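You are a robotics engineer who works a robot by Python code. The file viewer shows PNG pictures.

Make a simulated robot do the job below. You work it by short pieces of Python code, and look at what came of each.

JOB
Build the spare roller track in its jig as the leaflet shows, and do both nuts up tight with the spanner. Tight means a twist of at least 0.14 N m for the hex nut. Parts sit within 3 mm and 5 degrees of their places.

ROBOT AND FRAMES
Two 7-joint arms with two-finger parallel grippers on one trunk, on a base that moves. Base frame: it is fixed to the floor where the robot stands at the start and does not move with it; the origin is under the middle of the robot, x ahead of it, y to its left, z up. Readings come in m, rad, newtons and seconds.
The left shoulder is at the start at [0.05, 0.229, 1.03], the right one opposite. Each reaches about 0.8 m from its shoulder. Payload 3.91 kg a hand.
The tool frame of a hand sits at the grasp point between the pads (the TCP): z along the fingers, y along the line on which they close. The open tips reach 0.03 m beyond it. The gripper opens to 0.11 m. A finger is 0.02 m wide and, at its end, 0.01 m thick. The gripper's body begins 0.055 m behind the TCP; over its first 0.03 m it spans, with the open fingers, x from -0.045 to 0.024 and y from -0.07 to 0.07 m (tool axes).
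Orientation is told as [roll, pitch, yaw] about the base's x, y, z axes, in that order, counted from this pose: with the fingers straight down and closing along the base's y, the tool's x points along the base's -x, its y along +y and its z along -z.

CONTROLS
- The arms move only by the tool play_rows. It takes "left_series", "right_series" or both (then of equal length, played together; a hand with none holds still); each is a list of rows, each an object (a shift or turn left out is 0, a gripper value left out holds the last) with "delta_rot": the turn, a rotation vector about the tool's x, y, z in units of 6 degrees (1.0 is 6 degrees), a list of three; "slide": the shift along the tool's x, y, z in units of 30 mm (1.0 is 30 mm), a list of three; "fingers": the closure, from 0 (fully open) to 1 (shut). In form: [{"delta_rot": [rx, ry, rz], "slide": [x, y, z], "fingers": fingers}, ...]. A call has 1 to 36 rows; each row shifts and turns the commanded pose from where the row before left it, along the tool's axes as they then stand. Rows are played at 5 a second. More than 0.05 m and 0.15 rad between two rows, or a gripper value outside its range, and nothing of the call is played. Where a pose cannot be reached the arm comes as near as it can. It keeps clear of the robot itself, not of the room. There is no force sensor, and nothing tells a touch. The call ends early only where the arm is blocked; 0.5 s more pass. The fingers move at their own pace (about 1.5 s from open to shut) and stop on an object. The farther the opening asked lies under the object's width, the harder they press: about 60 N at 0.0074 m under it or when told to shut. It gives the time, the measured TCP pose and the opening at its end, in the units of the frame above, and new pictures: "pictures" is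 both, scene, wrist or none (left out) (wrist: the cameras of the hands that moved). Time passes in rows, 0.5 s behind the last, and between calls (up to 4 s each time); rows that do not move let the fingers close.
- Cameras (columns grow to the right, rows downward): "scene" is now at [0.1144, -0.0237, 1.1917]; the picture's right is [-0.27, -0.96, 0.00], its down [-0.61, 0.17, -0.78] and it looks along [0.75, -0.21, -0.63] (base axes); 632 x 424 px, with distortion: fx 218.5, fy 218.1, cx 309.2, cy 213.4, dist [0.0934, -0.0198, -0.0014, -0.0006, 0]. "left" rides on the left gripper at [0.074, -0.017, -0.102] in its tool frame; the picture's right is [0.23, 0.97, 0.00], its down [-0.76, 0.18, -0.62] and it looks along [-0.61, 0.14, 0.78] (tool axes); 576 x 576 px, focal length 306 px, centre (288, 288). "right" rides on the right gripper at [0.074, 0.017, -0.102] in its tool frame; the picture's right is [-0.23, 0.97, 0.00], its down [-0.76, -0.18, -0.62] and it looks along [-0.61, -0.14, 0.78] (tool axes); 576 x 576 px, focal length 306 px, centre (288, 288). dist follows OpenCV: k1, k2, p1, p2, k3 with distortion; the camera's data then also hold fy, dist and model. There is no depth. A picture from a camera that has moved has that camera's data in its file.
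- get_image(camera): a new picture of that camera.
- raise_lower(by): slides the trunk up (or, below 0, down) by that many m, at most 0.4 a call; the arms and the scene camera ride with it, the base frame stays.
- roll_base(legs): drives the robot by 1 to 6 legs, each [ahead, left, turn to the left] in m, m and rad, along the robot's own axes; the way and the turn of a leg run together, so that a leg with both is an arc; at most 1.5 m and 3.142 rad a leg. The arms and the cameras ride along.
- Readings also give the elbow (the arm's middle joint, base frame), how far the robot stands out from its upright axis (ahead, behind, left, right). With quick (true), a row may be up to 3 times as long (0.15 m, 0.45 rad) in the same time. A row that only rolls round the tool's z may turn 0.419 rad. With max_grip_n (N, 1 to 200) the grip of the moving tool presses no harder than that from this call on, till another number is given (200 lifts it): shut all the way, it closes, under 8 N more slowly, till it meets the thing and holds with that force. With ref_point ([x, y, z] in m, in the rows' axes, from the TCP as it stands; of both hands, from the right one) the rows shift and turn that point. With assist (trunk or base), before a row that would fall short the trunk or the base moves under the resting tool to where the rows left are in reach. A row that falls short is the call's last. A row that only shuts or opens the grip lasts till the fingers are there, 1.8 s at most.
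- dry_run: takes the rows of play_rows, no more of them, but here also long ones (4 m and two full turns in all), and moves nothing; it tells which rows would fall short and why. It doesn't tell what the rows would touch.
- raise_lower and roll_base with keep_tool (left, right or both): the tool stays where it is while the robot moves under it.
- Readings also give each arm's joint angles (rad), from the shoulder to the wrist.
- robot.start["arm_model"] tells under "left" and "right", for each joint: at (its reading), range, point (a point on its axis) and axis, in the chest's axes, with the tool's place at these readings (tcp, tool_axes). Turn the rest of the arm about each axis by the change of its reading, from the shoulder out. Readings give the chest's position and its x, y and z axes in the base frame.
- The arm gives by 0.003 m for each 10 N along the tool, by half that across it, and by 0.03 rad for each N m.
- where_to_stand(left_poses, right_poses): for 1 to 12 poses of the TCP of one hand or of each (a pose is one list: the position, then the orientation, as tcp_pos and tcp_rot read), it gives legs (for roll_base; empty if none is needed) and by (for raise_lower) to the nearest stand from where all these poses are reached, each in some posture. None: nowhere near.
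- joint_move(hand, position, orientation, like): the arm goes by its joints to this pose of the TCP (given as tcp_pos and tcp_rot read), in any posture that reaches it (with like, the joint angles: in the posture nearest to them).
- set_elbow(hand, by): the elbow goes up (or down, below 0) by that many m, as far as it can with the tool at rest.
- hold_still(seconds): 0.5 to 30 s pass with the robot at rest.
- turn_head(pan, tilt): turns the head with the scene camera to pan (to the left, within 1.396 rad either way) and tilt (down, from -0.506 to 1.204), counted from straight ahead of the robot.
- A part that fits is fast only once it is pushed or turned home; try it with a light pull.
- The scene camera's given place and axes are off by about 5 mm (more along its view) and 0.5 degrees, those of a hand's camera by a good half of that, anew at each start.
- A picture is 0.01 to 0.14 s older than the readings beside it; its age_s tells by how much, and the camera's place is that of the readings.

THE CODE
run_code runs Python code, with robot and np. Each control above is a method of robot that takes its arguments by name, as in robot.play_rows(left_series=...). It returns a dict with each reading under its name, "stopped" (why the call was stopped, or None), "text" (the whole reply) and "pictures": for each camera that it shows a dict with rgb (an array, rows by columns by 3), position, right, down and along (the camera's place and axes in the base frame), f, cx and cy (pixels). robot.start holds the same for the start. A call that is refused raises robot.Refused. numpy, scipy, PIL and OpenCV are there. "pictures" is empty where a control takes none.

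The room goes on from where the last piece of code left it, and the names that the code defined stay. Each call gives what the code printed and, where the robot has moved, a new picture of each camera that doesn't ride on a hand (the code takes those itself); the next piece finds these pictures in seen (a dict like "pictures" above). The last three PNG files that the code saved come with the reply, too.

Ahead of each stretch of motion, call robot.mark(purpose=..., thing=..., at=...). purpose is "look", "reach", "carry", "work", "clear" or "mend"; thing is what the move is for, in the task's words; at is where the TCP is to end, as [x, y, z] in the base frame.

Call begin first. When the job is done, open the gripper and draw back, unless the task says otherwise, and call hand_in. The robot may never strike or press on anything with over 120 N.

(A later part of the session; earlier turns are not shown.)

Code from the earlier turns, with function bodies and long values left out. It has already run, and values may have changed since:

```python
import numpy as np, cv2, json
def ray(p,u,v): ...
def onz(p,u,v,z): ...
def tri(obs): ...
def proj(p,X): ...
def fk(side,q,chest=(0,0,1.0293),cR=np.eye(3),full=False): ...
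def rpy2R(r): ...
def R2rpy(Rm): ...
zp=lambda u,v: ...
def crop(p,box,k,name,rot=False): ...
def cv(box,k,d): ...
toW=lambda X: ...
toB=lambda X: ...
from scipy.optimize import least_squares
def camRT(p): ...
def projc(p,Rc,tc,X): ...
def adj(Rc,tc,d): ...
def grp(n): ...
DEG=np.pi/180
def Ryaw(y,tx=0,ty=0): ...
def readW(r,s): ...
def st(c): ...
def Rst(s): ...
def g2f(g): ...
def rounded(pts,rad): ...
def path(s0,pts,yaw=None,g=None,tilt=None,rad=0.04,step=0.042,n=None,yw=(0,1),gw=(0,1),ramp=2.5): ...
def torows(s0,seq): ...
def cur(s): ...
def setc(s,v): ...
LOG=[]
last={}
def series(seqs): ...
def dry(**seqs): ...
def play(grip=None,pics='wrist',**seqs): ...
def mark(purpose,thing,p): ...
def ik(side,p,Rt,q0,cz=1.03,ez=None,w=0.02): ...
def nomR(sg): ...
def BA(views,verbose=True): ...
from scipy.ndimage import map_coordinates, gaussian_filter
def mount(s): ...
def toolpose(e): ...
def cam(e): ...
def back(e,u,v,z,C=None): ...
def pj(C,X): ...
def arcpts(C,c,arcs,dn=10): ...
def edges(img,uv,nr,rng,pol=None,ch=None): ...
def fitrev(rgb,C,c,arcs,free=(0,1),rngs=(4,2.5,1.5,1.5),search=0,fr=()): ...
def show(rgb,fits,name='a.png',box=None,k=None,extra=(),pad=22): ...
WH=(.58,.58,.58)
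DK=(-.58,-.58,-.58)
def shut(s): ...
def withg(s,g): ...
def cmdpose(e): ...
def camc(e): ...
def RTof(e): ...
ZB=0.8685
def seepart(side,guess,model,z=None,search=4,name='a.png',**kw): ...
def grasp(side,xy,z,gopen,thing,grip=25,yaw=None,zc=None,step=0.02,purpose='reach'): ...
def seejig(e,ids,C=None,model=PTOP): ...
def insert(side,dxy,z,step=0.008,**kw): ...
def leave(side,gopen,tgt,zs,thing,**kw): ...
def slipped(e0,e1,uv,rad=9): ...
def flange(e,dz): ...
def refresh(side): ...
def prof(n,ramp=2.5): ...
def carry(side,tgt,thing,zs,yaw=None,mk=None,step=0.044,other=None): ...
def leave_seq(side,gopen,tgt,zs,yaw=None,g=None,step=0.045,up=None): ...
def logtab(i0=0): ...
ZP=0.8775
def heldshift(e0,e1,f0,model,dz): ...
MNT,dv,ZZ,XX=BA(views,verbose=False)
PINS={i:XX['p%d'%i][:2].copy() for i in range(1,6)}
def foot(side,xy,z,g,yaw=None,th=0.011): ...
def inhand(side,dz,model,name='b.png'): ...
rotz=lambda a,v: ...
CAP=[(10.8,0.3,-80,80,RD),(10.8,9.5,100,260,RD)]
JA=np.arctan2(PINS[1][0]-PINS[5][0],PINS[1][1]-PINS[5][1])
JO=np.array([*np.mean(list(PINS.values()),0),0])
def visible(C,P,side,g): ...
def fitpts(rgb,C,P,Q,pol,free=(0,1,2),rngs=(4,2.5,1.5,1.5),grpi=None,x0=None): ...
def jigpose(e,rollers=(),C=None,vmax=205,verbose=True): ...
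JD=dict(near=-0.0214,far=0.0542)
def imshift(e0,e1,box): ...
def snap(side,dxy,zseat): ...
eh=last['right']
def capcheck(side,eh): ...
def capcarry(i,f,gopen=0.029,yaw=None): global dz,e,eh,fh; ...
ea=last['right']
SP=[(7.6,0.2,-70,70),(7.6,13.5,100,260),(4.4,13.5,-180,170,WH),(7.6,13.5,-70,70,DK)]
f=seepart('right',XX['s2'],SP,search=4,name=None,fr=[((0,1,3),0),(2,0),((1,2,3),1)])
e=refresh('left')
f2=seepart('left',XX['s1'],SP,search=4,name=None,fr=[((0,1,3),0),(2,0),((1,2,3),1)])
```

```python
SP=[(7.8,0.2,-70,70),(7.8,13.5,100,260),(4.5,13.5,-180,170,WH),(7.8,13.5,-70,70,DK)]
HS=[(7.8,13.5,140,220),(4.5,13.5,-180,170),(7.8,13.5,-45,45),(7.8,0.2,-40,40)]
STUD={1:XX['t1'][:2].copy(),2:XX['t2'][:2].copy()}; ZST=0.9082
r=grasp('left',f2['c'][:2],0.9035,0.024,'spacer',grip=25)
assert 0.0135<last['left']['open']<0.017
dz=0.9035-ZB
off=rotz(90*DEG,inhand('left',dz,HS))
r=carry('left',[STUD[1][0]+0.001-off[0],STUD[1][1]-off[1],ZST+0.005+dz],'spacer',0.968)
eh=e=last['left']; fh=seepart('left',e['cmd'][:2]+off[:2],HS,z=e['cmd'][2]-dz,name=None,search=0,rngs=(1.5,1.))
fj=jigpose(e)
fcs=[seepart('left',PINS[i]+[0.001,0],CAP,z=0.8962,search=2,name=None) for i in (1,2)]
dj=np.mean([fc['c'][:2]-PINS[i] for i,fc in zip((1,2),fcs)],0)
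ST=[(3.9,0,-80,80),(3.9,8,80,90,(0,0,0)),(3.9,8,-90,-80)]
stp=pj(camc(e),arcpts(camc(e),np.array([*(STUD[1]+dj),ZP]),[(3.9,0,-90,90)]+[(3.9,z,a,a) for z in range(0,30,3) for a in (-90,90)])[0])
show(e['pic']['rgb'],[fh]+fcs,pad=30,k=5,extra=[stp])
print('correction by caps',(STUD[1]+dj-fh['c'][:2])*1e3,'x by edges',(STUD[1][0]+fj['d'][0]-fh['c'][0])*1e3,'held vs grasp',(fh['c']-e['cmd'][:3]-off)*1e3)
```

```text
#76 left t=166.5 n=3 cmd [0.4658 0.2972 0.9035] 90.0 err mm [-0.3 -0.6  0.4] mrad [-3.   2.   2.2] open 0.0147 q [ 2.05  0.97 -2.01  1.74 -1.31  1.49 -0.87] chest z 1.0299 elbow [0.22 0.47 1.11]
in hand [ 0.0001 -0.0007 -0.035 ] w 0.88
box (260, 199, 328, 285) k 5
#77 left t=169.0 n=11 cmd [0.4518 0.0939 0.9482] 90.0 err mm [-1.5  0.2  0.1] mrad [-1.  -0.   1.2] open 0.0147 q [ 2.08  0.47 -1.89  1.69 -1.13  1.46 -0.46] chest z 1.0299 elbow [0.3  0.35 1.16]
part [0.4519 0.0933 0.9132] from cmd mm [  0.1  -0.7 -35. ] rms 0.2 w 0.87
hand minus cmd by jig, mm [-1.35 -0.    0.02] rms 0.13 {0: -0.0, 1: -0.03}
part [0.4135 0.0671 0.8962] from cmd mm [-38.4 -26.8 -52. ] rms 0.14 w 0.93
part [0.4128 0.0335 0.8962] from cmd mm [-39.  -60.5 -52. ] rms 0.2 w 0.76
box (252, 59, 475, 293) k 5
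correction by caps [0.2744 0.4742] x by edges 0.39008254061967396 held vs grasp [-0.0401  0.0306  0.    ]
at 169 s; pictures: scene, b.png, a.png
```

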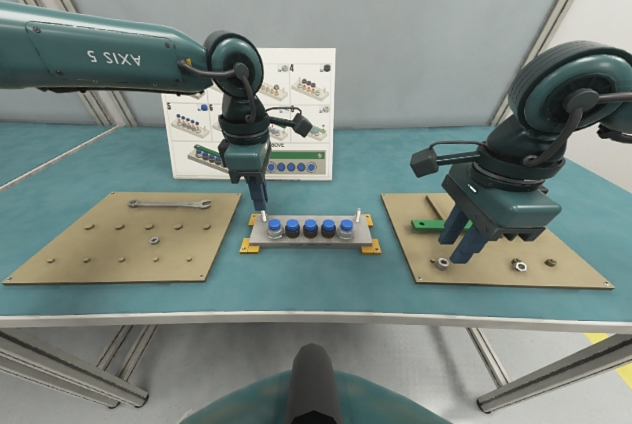

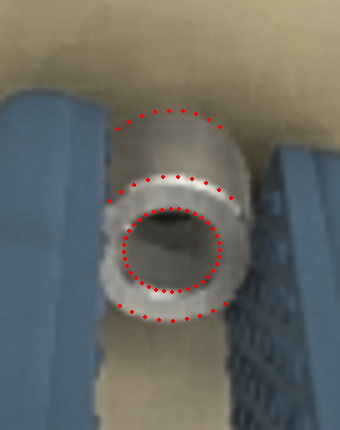

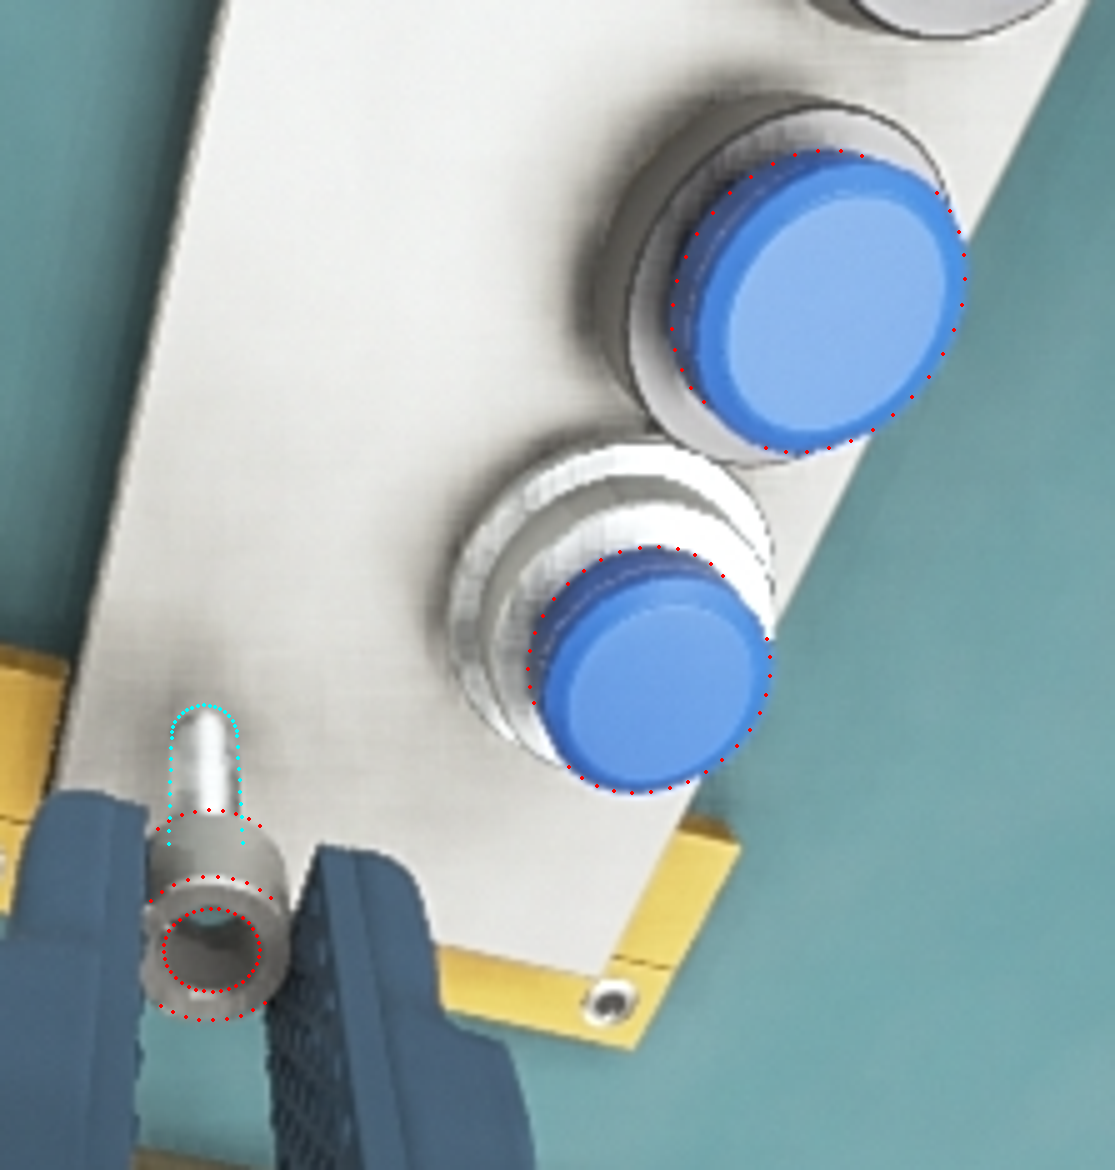

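```python
r=insert('left',[0.0003,0.0004],0.8783+dz,step=0.008)
e=last['left']; d=heldshift(eh,e,fh,HS,dz); fj=jigpose(e)
crop(e['pic'],(200,130,420,320),5,'b.png')
e56=LOG[75]; crop(e56['pic'],(370,185,430,245),14,'c.png')
```

```text
#78 left t=170.7 n=7 cmd [0.4521 0.0943 0.9133] 90.0 err mm [-2.4 -0.2  1.2] mrad [1.  0.  1.2] open 0.0147 q [ 2.02  0.48 -1.92  1.72 -1.19  1.4  -0.43] chest z 1.0299 elbow [0.31 0.36 1.15]
shift in hand mm [0.2 0.2 0. ] w 0.83
hand minus cmd by jig, mm [-1.29 -0.    0.42] rms 0.07 {0: 0.02, 1: -0.01}
at 171 s; pictures: scene, b.png, c.png
```

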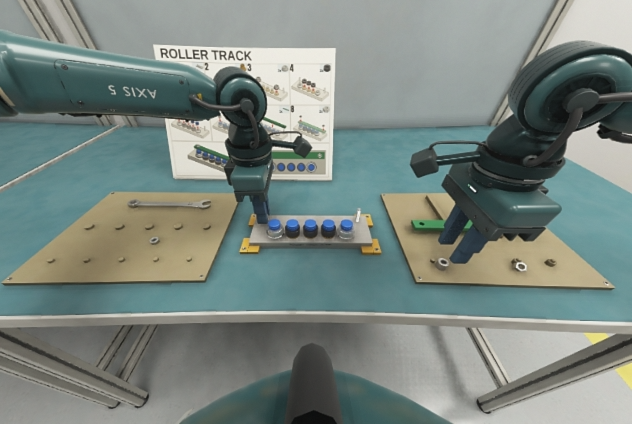

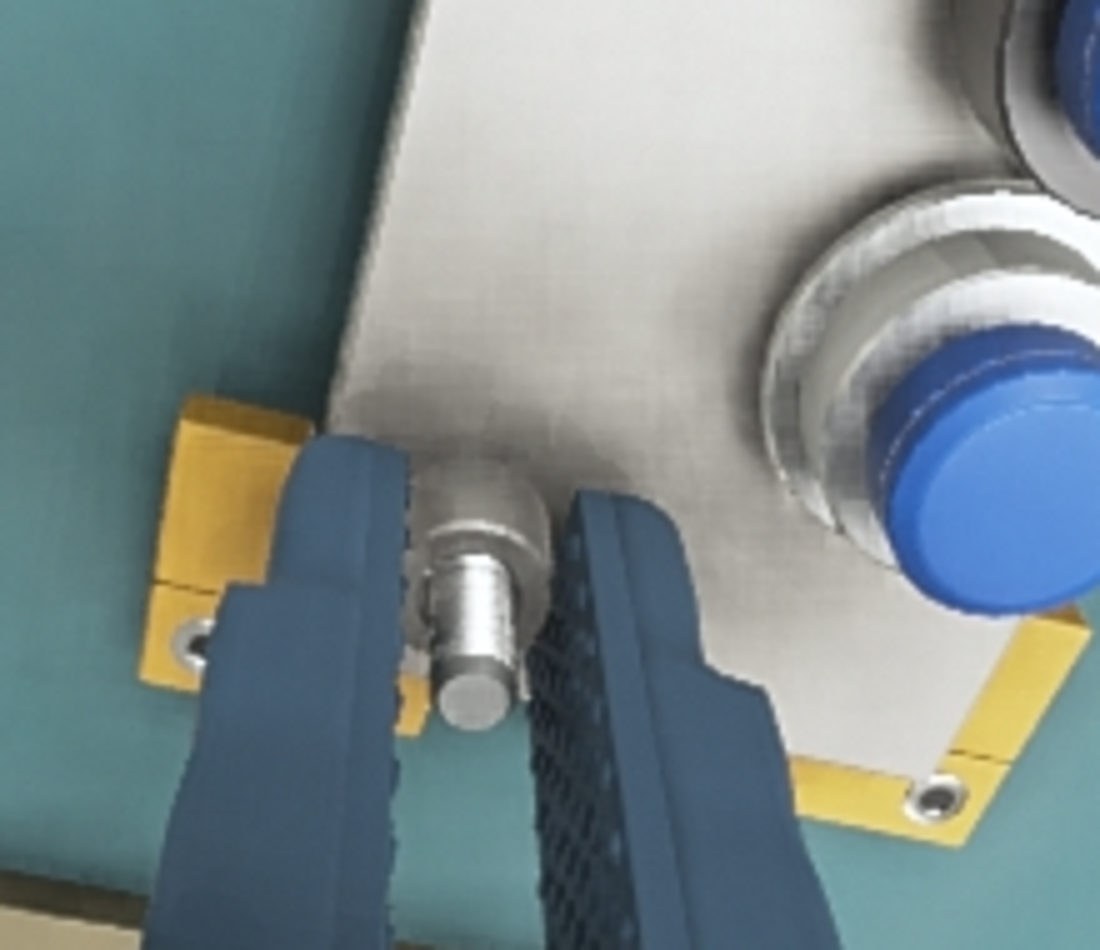

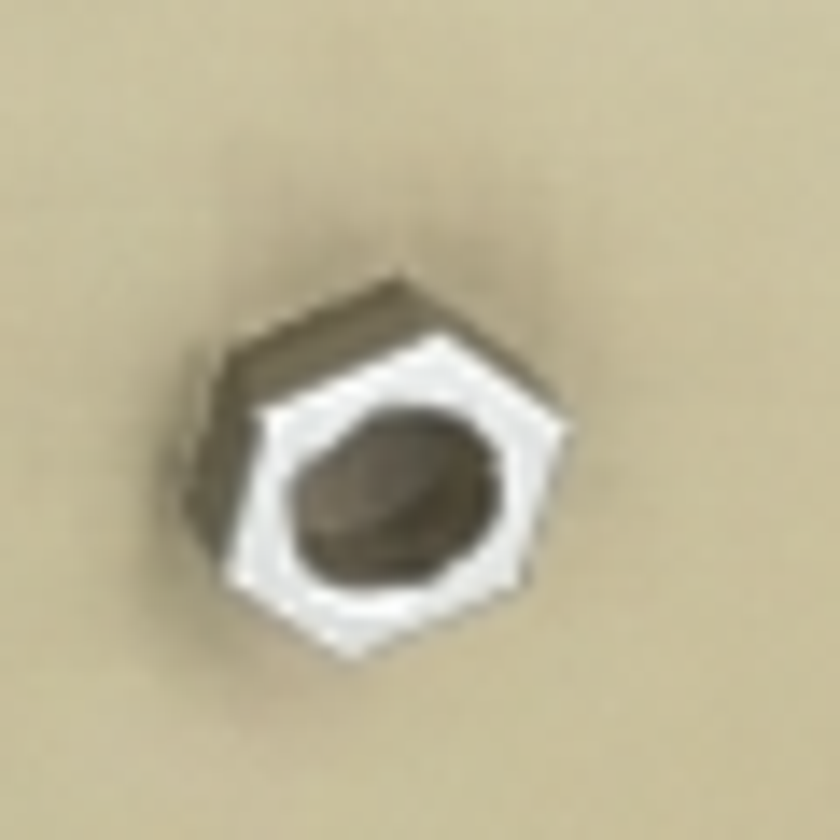

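```python
def hexof(P):
    c=P.mean(0); a=np.arctan2(P[:,1]-c[1],P[:,0]-c[0]); return c,np.angle(np.exp(6j*a).sum())/6,np.linalg.norm(P[:,:2]-c[:2],axis=1)
P=np.array([back(e56,370+u/14,185+v/14,ZB+0.0065,camc(e56)) for u,v in ((441,332),(571,428),(523,583),(352,661),(221,578),(255,408))])
c,a,rr=hexof(P); print(c,a/DEG,rr)
print(back(e56,370+398/14,185+270/14,ZB,camc(e56))-P[0],back(e56,370+182/14,185+508/14,ZB,camc(e56))-P[4])
# tool x runs along the gripped flats, so it points at a corner: yaw = corner angle mod 60
yawn=a+60*DEG*np.round((150*DEG-a)/(60*DEG)); print(yawn/DEG)
tg=[c[0],c[1],0.932]
r=leave('left',0.025,tg,0.965,'hex nut',yaw=yawn,g=0.024,up=0.015)
crop(last['left']['pic'],(220,140,380,300),7,'a.png')
```

```text
[0.4055 0.2884 0.875 ] -18.713045735501755 [0.0075 0.0074 0.0074 0.0075 0.0074 0.0078]
[-0.0001  0.0001 -0.0065] [ 0.0001 -0.     -0.0065]
161.28695426449823
#79 left t=174.5 n=16 cmd [0.4055 0.2884 0.932 ] 161.3 err mm [-1.  -0.6 -0.8] mrad [-2.8  1.  -4. ] open 0.0251 q [ 2.32  1.05 -2.18  1.97 -1.22  1.5   0.47] chest z 1.0282 elbow [0.18 0.49 1.13]
at 175 s; pictures: scene, a.png
```

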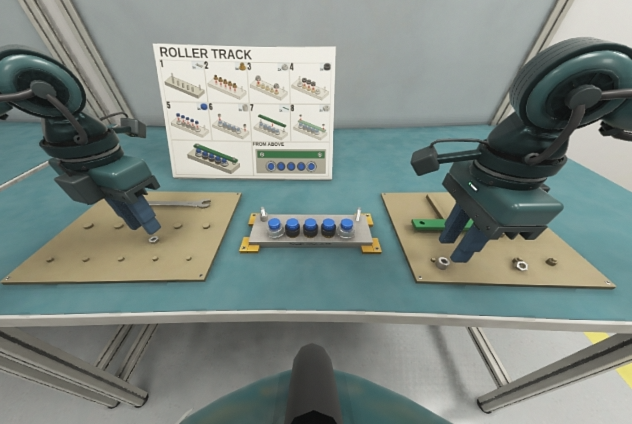

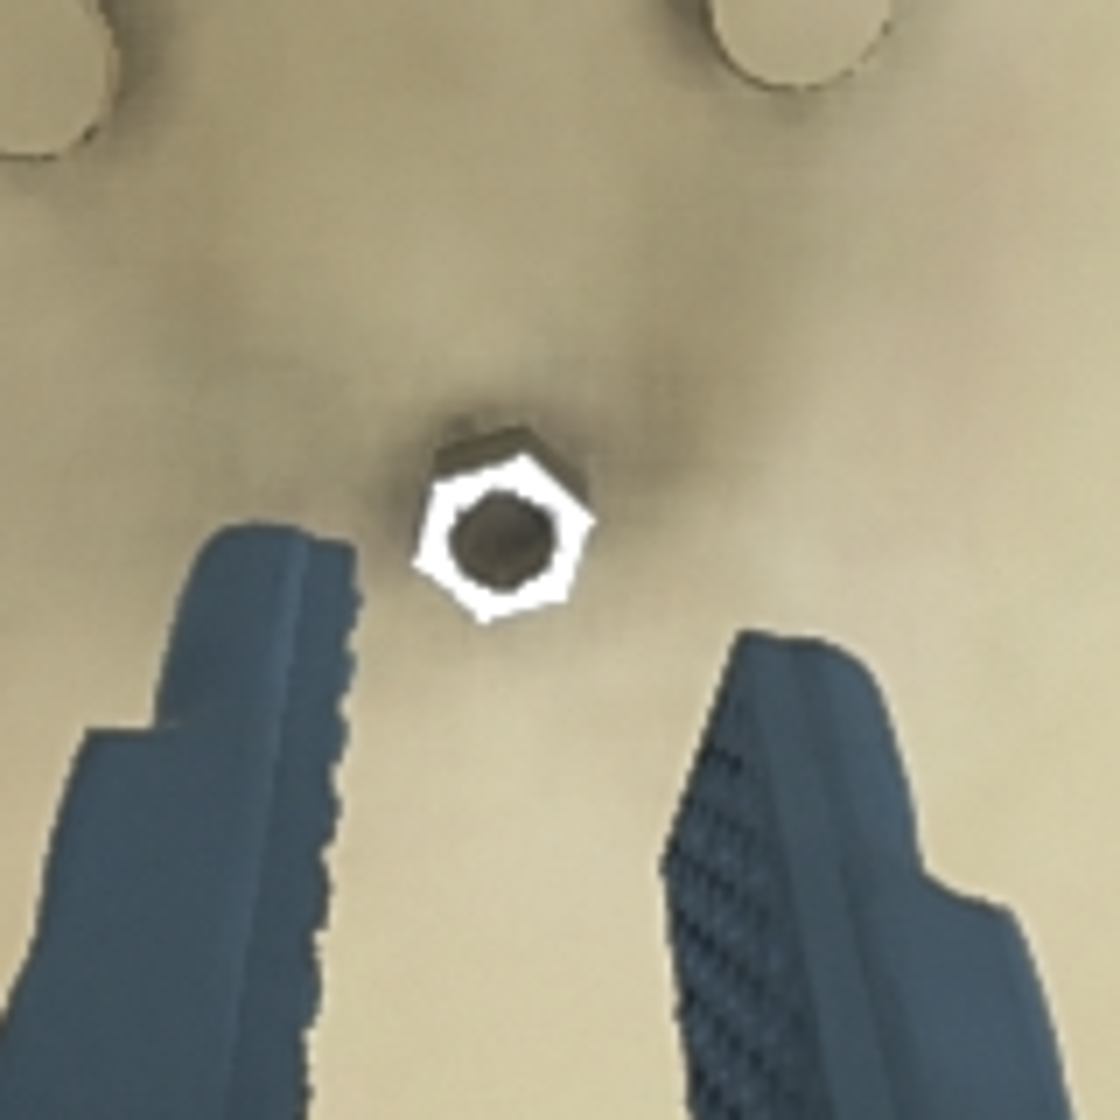

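```python
e=refresh('right'); f=seepart('right',XX['s2'],SP,search=4,name=None)
r=grasp('right',f['c'][:2],0.9045,0.024,'spacer',grip=25)
assert 0.0135<last['right']['open']<0.017
dz=0.9045-ZB
off=rotz(-90*DEG,inhand('right',dz,HS))
r=carry('right',[STUD[2][0]-0.0018-off[0],STUD[2][1]-0.0005-off[1],ZST+0.005+dz],'spacer',0.968)
eh=e=last['right']; fh=seepart('right',e['cmd'][:2]+off[:2],HS,z=e['cmd'][2]-dz,name=None,search=0,rngs=(1.5,1.))
fj=jigpose(e)
fcs=[seepart('right',PINS[i]+[-0.0018,0],CAP,z=0.8962,search=2,name=None) for i in (5,4)]
dj=np.mean([fc['c'][:2]-PINS[i] for i,fc in zip((5,4),fcs)],0)
stp=pj(camc(e),arcpts(camc(e),np.array([*(STUD[2]+dj),ZP]),[(3.9,0,-90,90)]+[(3.9,z,a,a) for z in range(0,30,3) for a in (-90,90)])[0])
show(e['pic']['rgb'],[fh]+fcs,pad=30,k=5,extra=[stp])
print('correction by caps',(STUD[2]+dj-fh['c'][:2])*1e3,'x by edges',(STUD[2][0]+fj['d'][0]-fh['c'][0])*1e3,'held vs grasp',(fh['c']-e['cmd'][:3]-off)*1e3)
```

```text
#80 right rest err mm [2.5 0.8 2.6] [2.5 1.3 3. ] age 0.022 0.04
part [ 0.3424 -0.2174  0.8685] from cmd mm [  0.7   1.4 -69.5] rms 0.16 w 0.96
#81 right t=176.0 n=3 cmd [ 0.3424 -0.2174  0.9045] -90.0 err mm [ 1.3 -0.   0.8] mrad [4.  1.  1.8] open 0.0154 q [ 2.07  1.03 -1.88  2.24 -1.3   1.51 -0.41] chest z 1.0282 elbow [ 0.21 -0.48  1.11]
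in hand [ 0.0002 -0.     -0.036 ] w 0.9
box (256, 198, 324, 284) k 5
#82 right t=178.1 n=9 cmd [ 0.4459 -0.0963  0.9492] -90.0 err mm [ 2.8  1.8 -0.9] mrad [-0.   1.   0.8] open 0.015 q [ 2.03  0.5  -1.81  1.7  -1.18  1.51 -0.43] chest z 1.0303 elbow [ 0.31 -0.36  1.15]
part [ 0.446  -0.0965  0.9132] from cmd mm [  0.2  -0.2 -36. ] rms 0.19 w 0.98
hand minus cmd by jig, mm [ 2.52 -0.    0.35] rms 0.04 {0: 0.01, 1: -0.01}
part [ 0.4073 -0.0688  0.8962] from cmd mm [-38.6  27.5 -53. ] rms 0.15 w 0.93
part [ 0.408  -0.0352  0.8962] from cmd mm [-37.9  61.1 -53. ] rms 0.16 w 0.69
box (112, 55, 332, 292) k 5
correction by caps [-0.6962 -0.7564] x by edges -0.7307254520247941 held vs grasp [ 0.0067 -0.1413  0.    ]
at 178 s; pictures: scene, b.png, a.png
```

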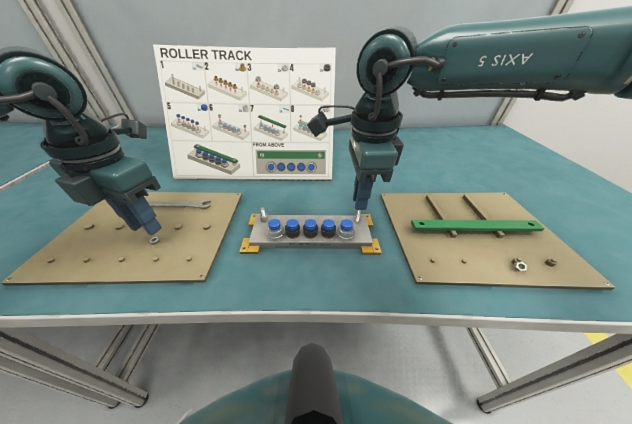

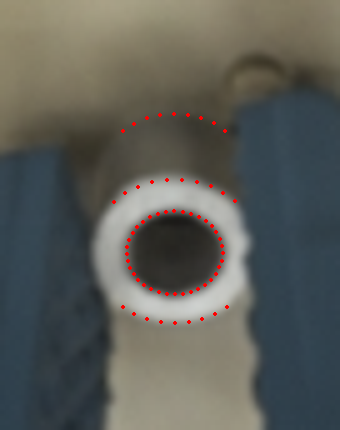

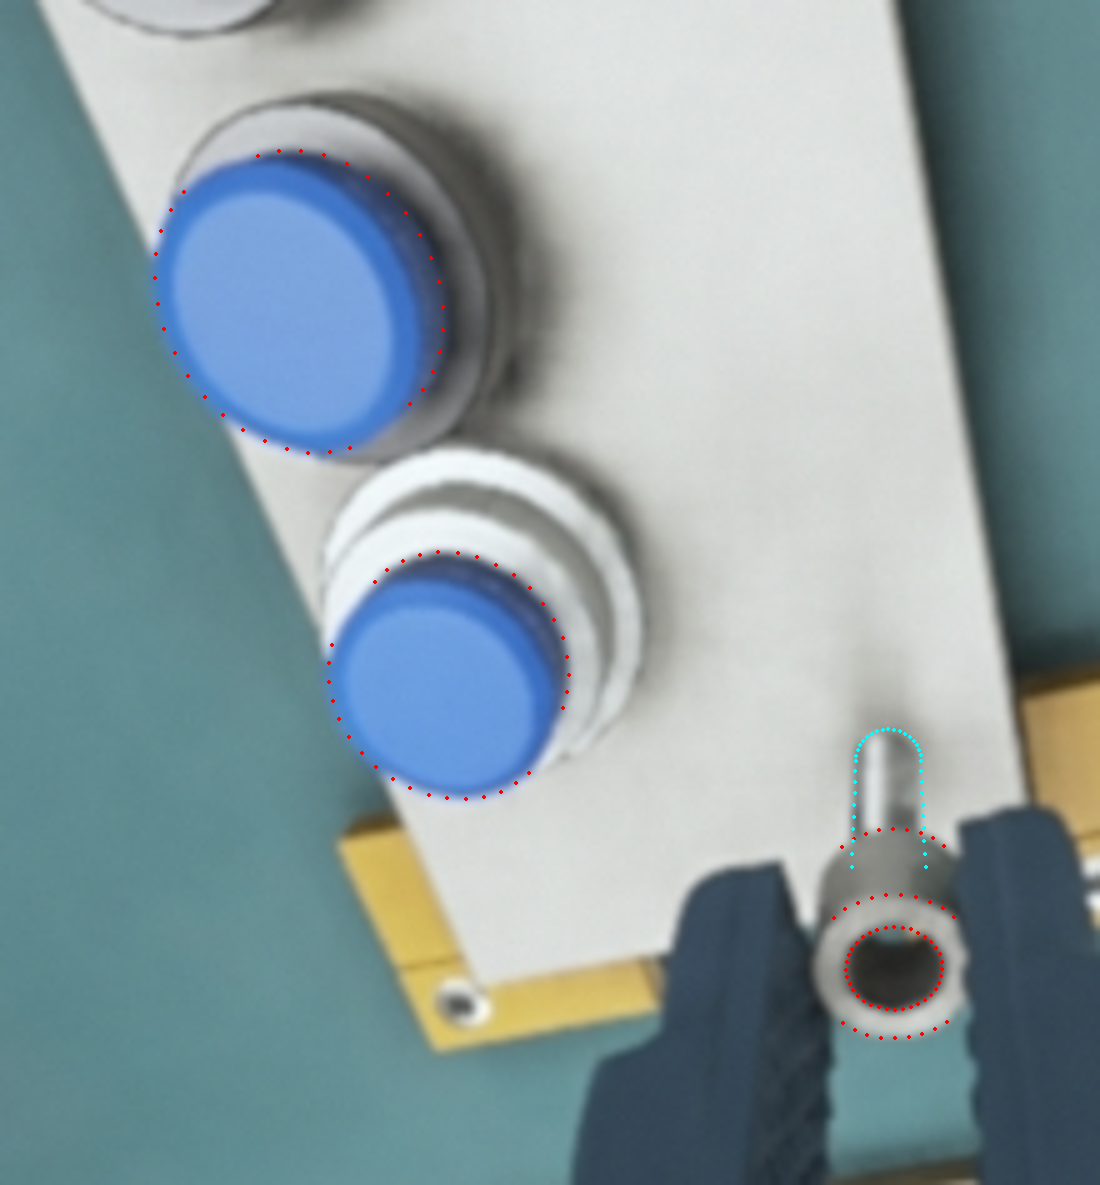

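```python
r=insert('right',[-0.0007,-0.0007],0.8785+dz,step=0.008)
e=last['right']; d=heldshift(eh,e,fh,HS,dz); fj=jigpose(e)
crop(e['pic'],(160,130,380,320),4,'b.png')
assert np.abs(d).max()<0.8 and -fj['d'][2]<0.0025
r=leave('right',0.025,[0.4262,-0.2928,0.94],0.965,'green rail',yaw=-91.03*DEG,g=0.034,up=0.015)
crop(last['right']['pic'],(130,0,450,340),3.5,'a.png')
```

```text
#83 right t=179.8 n=7 cmd [ 0.4452 -0.097   0.9145] -90.0 err mm [0.7 1.  1.9] mrad [ 0.  -1.   0.8] open 0.015 q [ 1.99  0.5  -1.86  1.74 -1.23  1.44 -0.41] chest z 1.0301 elbow [ 0.31 -0.36  1.14]
shift in hand mm [-0.3  0.   0. ] w 0.86
hand minus cmd by jig, mm [ 1.61 -0.    1.03] rms 0.05 {0: -0.0, 1: -0.01}
#84 right t=182.6 n=10 cmd [ 0.4262 -0.2928  0.94  ] -91.0 err mm [2.5 1.3 1.3] mrad [ 4.1  3.9 -0.2] open 0.0341 q [ 2.07  1.05 -1.87  1.86 -1.3   1.63 -0.78] chest z 1.0308 elbow [ 0.2  -0.49  1.11]
at 183 s; pictures: scene, b.png, a.png
```

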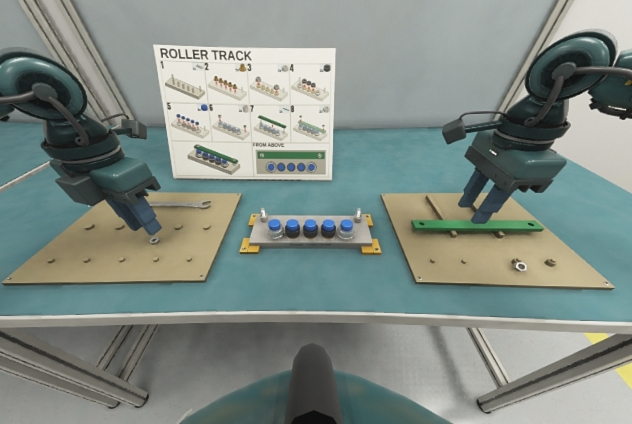

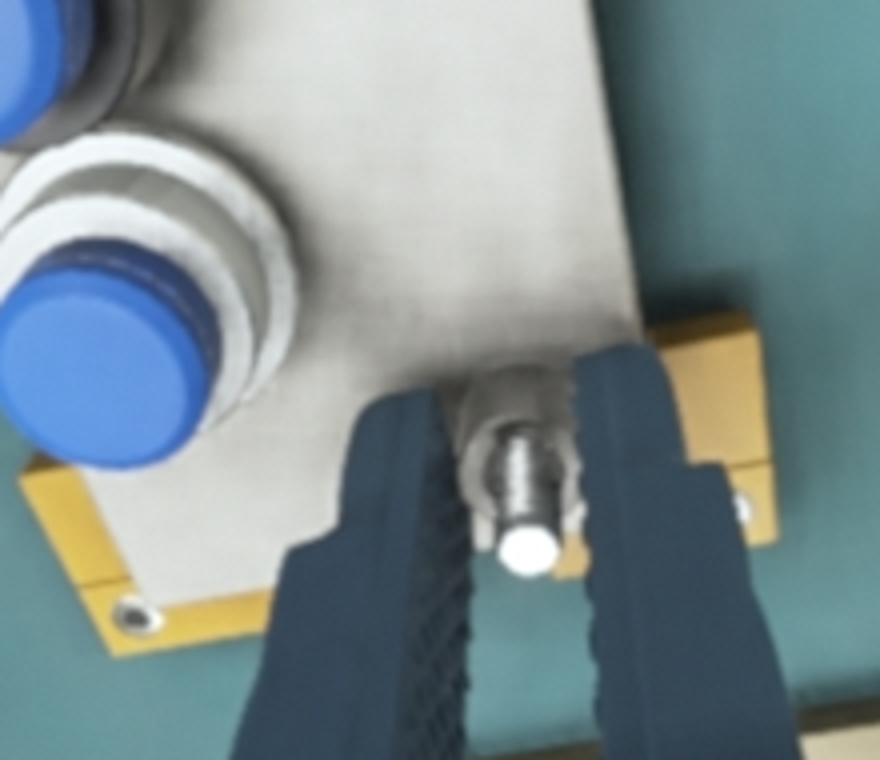

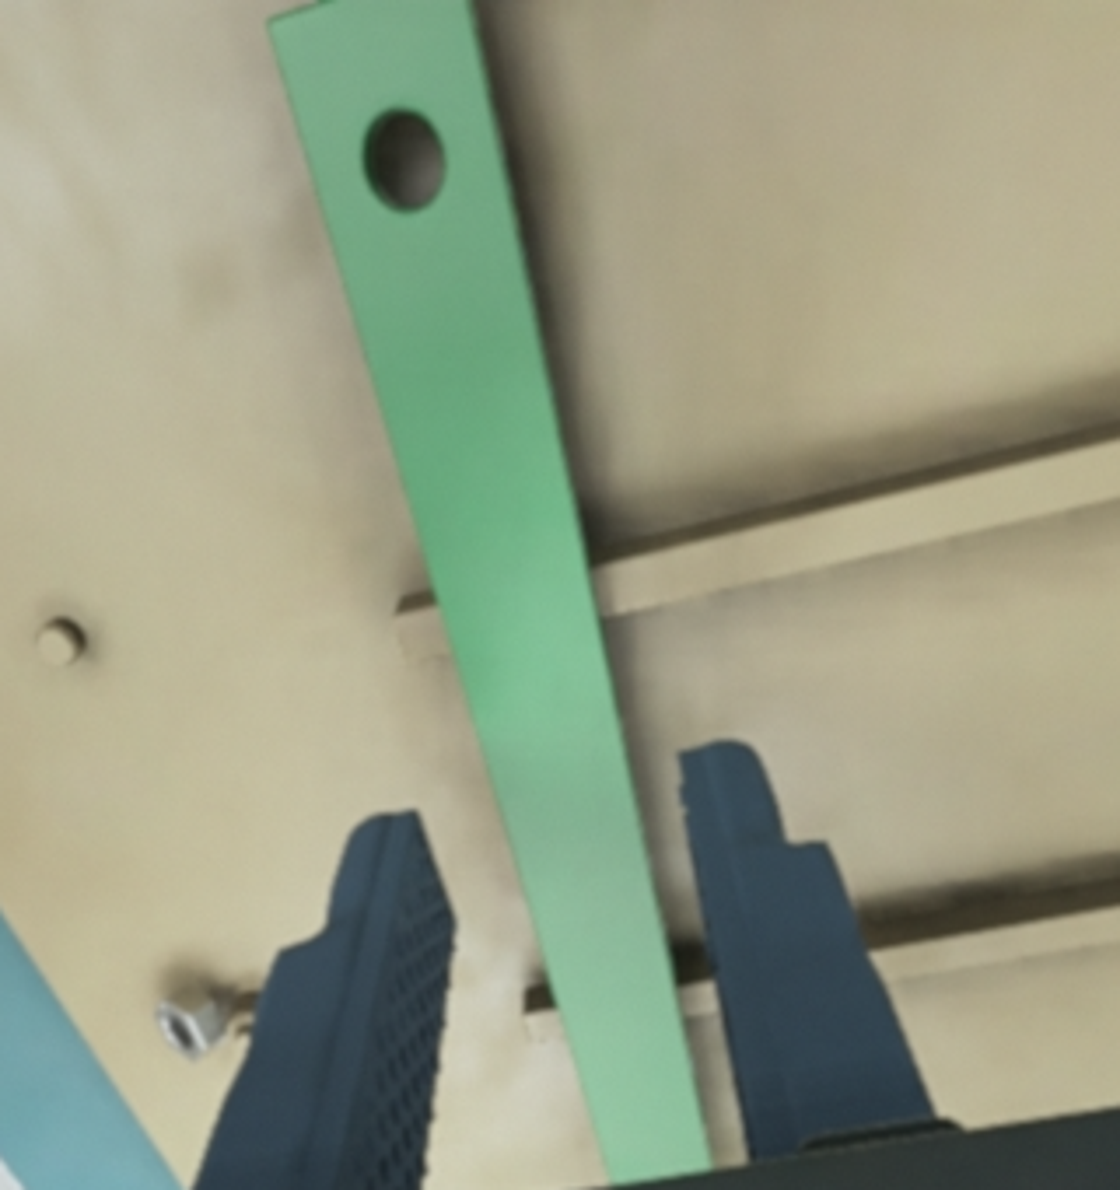

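```python
def fitgen(rgb,C,fun,x0,sc,rngs=(4,2.5,1.5,1.5),mask=None,fs=.3):
    img=gaussian_filter(rgb.astype(float),(.5,.5,0)); x=np.array(x0,float); sc=np.array(sc,float); fr=np.nonzero(sc)[0]
    for rng in rngs:
        P,Q,pol=fun(x); uv=pj(C,P); nr=pj(C,Q)-uv; nr/=np.linalg.norm(nr,axis=1)[:,None]
        ok=(uv[:,0]>5)&(uv[:,0]<571)&(uv[:,1]>5)&(uv[:,1]<571)
        if mask is not None: ok&=mask(uv)
        d,pk=edges(img,uv[ok],nr[ok],rng,np.array(pol)[ok]); tg=uv[ok]+d[:,None]*nr[ok]; w=np.clip(pk/25,0,1)
        def ap(y): z=x.copy(); z[fr]+=y*sc[fr]; return z
        s=least_squares(lambda y:w*((pj(C,fun(ap(y))[0][ok])-tg)*nr[ok]).sum(1),np.zeros(len(fr)),loss='cauchy',f_scale=fs); x=ap(s.x)
    return dict(x=x,uv=pj(C,fun(x)[0][ok]),rms=float(np.median(np.abs(s.fun))),w=float(w.mean()),res=s.fun)
def railfun(x,smin=-0.125,skip=None):
    hx,hy,z,a,hw,hr=x; v=np.array([np.sin(a),np.cos(a),0]); u=np.array([np.cos(a),-np.sin(a),0]); h=np.array([hx,hy,z])
    s=np.arange(smin,0.012,0.002)
    if skip: s=s[(s<skip[0])|(s>skip[1])]
    P=[];Q=[];pol=[]
    for sg in (-1,1):
        p=h+s[:,None]*v+sg*hw*u; P.append(p);Q.append(p+sg*u*1e-4); pol+=[(.7,-.7,0)]*len(p)
    t=np.arange(0,360,10)*DEG; d=np.stack([np.cos(t),np.sin(t),0*t],1); P.append(h+hr*d);Q.append(h+(hr+1e-4)*d); pol+=[(0,1,0)]*len(t)
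    return np.vstack(P),np.vstack(Q),pol
e=last['right']; h=back(e,130+404/3.5,159/3.5,0.886,camc(e))
f=fitgen(e['pic']['rgb'],camc(e),railfun,[h[0],h[1],0.886,0.018,0.0105,0.0045],[1e-3,1e-3,0,1e-2,1e-3,1e-3]); print(f['x'],f['rms'],'tool yaw',R2rpy(toolpose(e)[0])[2]/DEG)
show(e['pic']['rgb'],[f],k=3)
e65=LOG[65]; h2=back(e65,171+230/4,118+202/4,0.886,camc(e65)); print(h2,np.linalg.norm(h2-f['x'][:3]),np.linalg.norm(STUD[1]-STUD[2]))
```

```text
[ 0.4268 -0.216   0.886   0.0161  0.0109  0.0047] 0.05158929222332673 tool yaw -91.02263697194044
box (187, -14, 345, 311) k 3
[ 0.4242 -0.4053  0.886 ] 0.18936726879626606 0.1891377250172602
at 183 s; pictures: a.png
```

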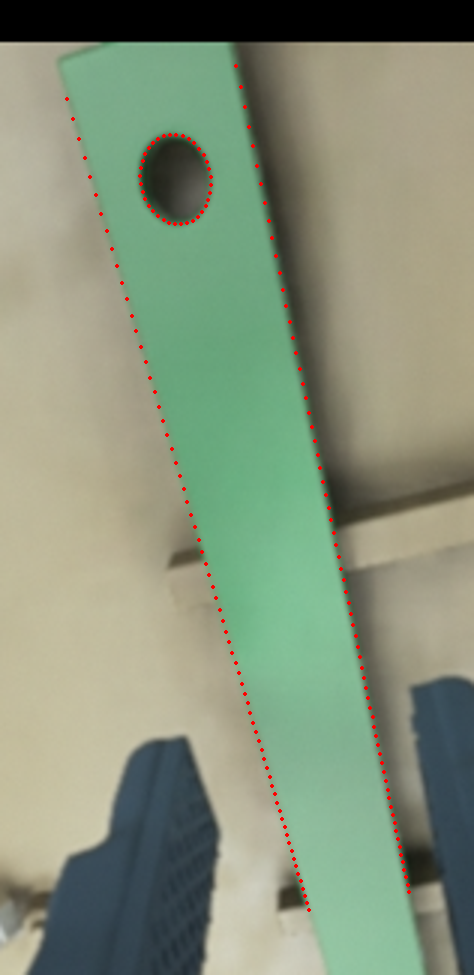

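```python
hx,hy,_,a=f['x'][:4]; v=np.array([np.sin(a),np.cos(a)]); gp=np.array([hx,hy])-0.0765*v
r=grasp('right',gp,0.9087,0.030,'green rail',grip=50,yaw=-90*DEG-a)
assert 0.019<last['right']['open']<0.024
eg=last['right']; msk=lambda uv:(uv[:,1]<205)|(uv[:,1]>285)&(uv[:,1]<315)
rf=lambda x:railfun(x,-0.11)
fg=fitgen(eg['pic']['rgb'],camc(eg),rf,f['x'],[1e-3,1e-3,0,1e-2,1e-3,1e-3],mask=lambda uv:uv[:,1]<205); print(fg['x'],fg['rms'])
show(eg['pic']['rgb'],[fg],'b.png',k=3,pad=60)
hoff=fg['x'][:3]-eg['cmd'][:3]; print(hoff)
dyaw=-(0.017-fg['x'][3]); tg=np.array([STUD[1][0]-0.002,STUD[1][1]-0.0005,0])-rotz(dyaw,hoff); tg[2]=ZST+0.005+0.0307
r=carry('right',tg,'green rail',0.965,yaw=cur('right')[3]+dyaw,step=0.04)
e=last['right']; crop(e['pic'],(100,0,450,340),3.5,'a.png')
```

```text
#85 right t=184.1 n=3 cmd [ 0.4256 -0.2925  0.9087] -90.9 err mm [2.9 1.2 1.2] mrad [ 2.1  4.  -2.1] open 0.0206 q [ 2.04  1.06 -1.93  1.89 -1.34  1.56 -0.76] chest z 1.0311 elbow [ 0.2  -0.49  1.1 ]
[ 0.4271 -0.2167  0.886   0.0147  0.0108  0.0047] 0.06939226218772815
box (133, -54, 365, 264) k 3
[ 0.0015  0.0758 -0.0227]
#86 right t=187.3 n=14 cmd [0.4472 0.017  0.9439] -91.1 err mm [-0.1  2.5  0.2] mrad [-0.  -2.   1.2] open 0.0206 q [ 2.    0.16 -1.8   1.47 -1.13  1.47 -0.31] chest z 1.0304 elbow [ 0.33 -0.26  1.15]
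at 187 s; pictures: scene, b.png, a.png
```

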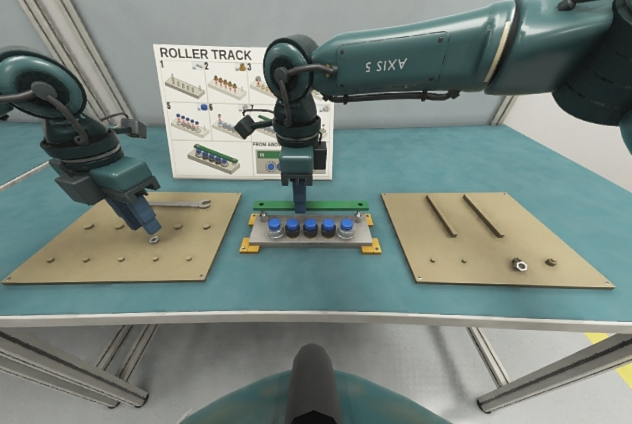

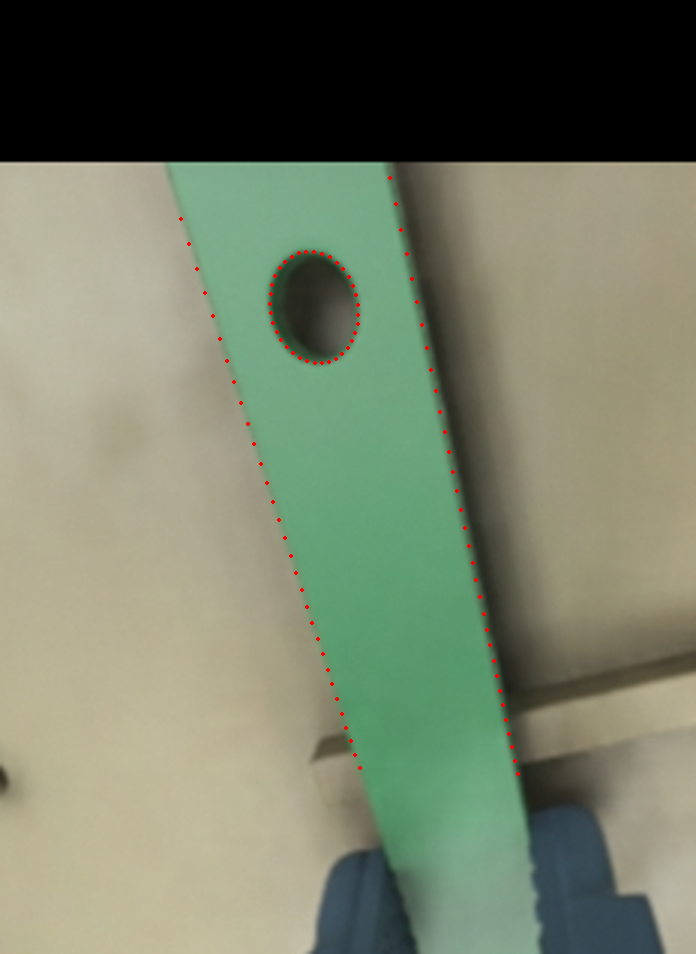

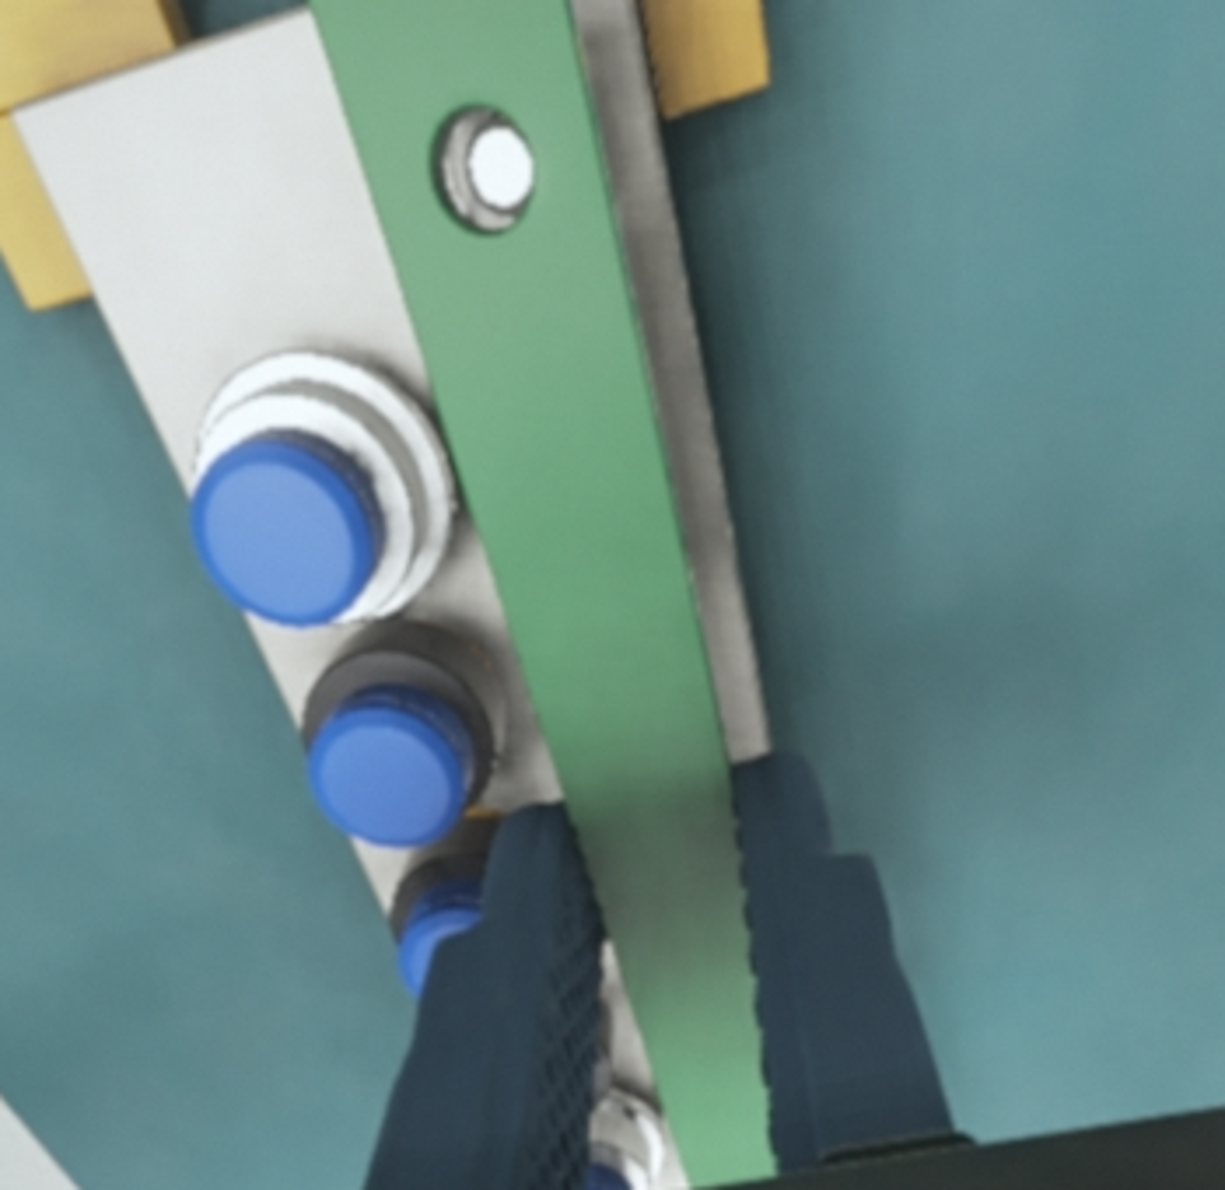

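```python
C=camc(e); zr=e['cmd'][2]+hoff[2]
def railfit(e,x0):
    return fitgen(e['pic']['rgb'],camc(e),lambda x:railfun(x,-0.125),x0,[1e-3,1e-3,0,1e-2,1e-3,1e-3],mask=lambda uv:(uv[:,1]<212)|((uv[:,1]>275)&(uv[:,1]<325)&(uv[:,0]<300)),rngs=(2.5,1.5,1.5))
x0=[*(e['cmd'][:3]+rotz(dyaw,hoff)),0.017,0.0108,0.0047]
fr_=railfit(e,x0); print('rail',fr_['x'],fr_['rms'],'expected',x0)
def platefun(x):
    ox,a,z=x; v=np.array([np.sin(a),np.cos(a),0]); u=np.array([np.cos(a),-np.sin(a),0]); o=np.array([ox,JO[1],z])
    s=np.arange(0.03,0.088,0.002); p1=o+JD['far']*u+s[:,None]*v
    s=np.r_[np.arange(0.074,0.09,0.002),np.arange(0.036,0.046,0.002),np.arange(0.006,0.012,0.002)]; p2=o+JD['near']*u+s[:,None]*v
    return np.vstack([p1,p2]),np.vstack([p1+u*1e-4,p2-u*1e-4]),[(-1,0,0)]*(len(p1)+len(p2))
fp=fitgen(e['pic']['rgb'],C,platefun,[JO[0]-0.001,JA,ZP],[1e-3,1e-2,1e-3]); print('plate',fp['x'],fp['rms'])
st_=back(e,100+502/3.5,168/3.5,ZST,C); fs_=fitrev(e['pic']['rgb'],C,st_,[(2.9,0,-180,170,DK)],rngs=(2,1.5),fr=[(0,0)]); print('stud',fs_['c'],fs_['arcs'])
fcs=[seepart('right',PINS[i]+[-0.001,-0.002],CAP,z=0.8962,search=2,name=None) for i in (1,2)]
print([ (fc['c'][:2]-PINS[i])*1e3 for i,fc in zip((1,2),fcs)],(fs_['c'][:2]-STUD[1])*1e3)
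print('hole->stud mm',(fs_['c']-fr_['x'][:3])*1e3,'angle plate-rail mrad',(fp['x'][1]-fr_['x'][3])*1e3)
show(e['pic']['rgb'],[fr_,fp,fs_],k=3)
def plang(e):
    def fn(x):
        ox,a,z=x; v=np.array([np.sin(a),np.cos(a),0]); u=np.array([np.cos(a),-np.sin(a),0]); o=np.array([ox,JO[1],z]); s=np.arange(-0.085,0.085,0.002)
        p1=o+JD['far']*u+s[:,None]*v; p2=o+JD['near']*u+s[:,None]*v
        return np.vstack([p1,p2]),np.vstack([p1+u*1e-4,p2-u*1e-4]),[(-1,0,0)]*(2*len(s))
    return fitgen(e['pic']['rgb'],camc(e),fn,[JO[0]+(0.001 if e['side']=='left' else -0.002),JA,ZP],[1e-3,1e-2,1e-3],mask=lambda uv:uv[:,1]<205)['x']
for i in (2,7,11,23,46,67,71): print(i,plang(LOG[i]))
```

```text
rail [0.4489 0.0926 0.9212 0.0172 0.0108 0.0048] 0.0731947389583406 expected [np.float64(0.4489378428704764), np.float64(0.0927575195316534), np.float64(0.9212), 0.017, 0.0108, 0.0047]
plate [0.4094 0.0186 0.8781] 0.057179462757357524
stud [0.4491 0.0928 0.9082] [[np.float64(3.078929523756179), 0, -180, 170, (-0.58, -0.58, -0.58)]]
part [0.4105 0.0653 0.8962] from cmd mm [-36.8  48.4 -47.7] rms 0.14 w 0.9
part [0.4098 0.0318 0.8962] from cmd mm [-37.5  14.8 -47.7] rms 0.1 w 0.55
[array([-1.8959, -1.146 ]), array([-1.7272, -1.3177])] [-1.7971 -0.4886]
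hole->stud mm [  0.1987   0.1211 -13.    ] angle plate-rail mrad 1.3973882062467031
box (112, -12, 336, 346) k 3
2 [0.4113 0.0177 0.8772]
7 [0.4116 0.0176 0.8775]
11 [0.4103 0.018  0.8771]
23 [0.4096 0.018  0.8771]
46 [0.4093 0.0182 0.8775]
67 [0.409  0.0162 0.8773]
71 [0.4093 0.0172 0.8775]
at 187 s; pictures: a.png
```

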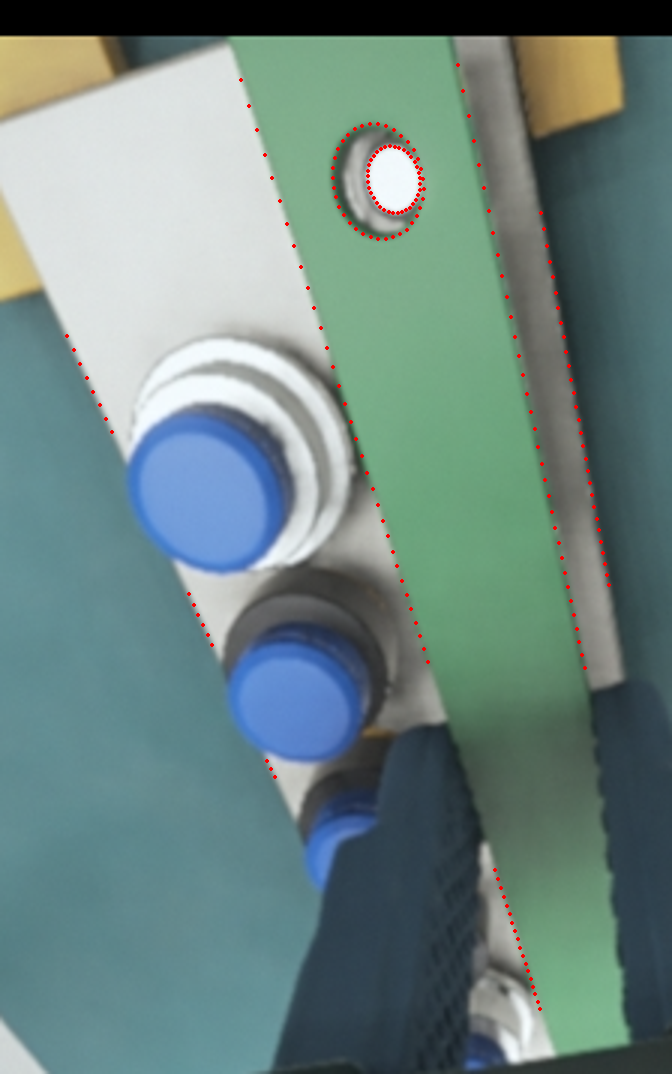

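```python
eh=e
r=insert('right',[0.0001,0.0001],0.9222,step=0.005)
e=last['right']; f2=railfit(e,[*(fr_['x'][:3]+e['cmd'][:3]-eh['cmd'][:3]),*fr_['x'][3:]]); print(f2['x']-fr_['x'],e['cmd'][:3]-eh['cmd'][:3])
fp=fitgen(e['pic']['rgb'],camc(e),platefun,[JO[0]-0.001,JA,ZP],[1e-3,1e-2,1e-3]); print('plate',fp['x'],fp['rms'])
crop(e['pic'],(100,0,450,340),3,'a.png')
s=robot.get_image(camera='scene')['pictures']['scene']; crop(s,(230,185,390,265),8,'b.png')
```

```text
#87 right t=189.0 n=7 cmd [0.4473 0.0171 0.9222] -91.1 err mm [1.3 0.7 2. ] mrad [ 2.  -2.   1.2] open 0.0206 q [ 1.97  0.16 -1.82  1.49 -1.16  1.44 -0.3 ] chest z 1.0305 elbow [ 0.33 -0.26  1.15]
[ 0.0002  0.0002 -0.0217 -0.0007 -0.      0.0002] [ 0.0001  0.0001 -0.0217]
plate [0.4097 0.0172 0.8764] 0.028861159338417024
at 189 s; pictures: scene, a.png, b.png
```

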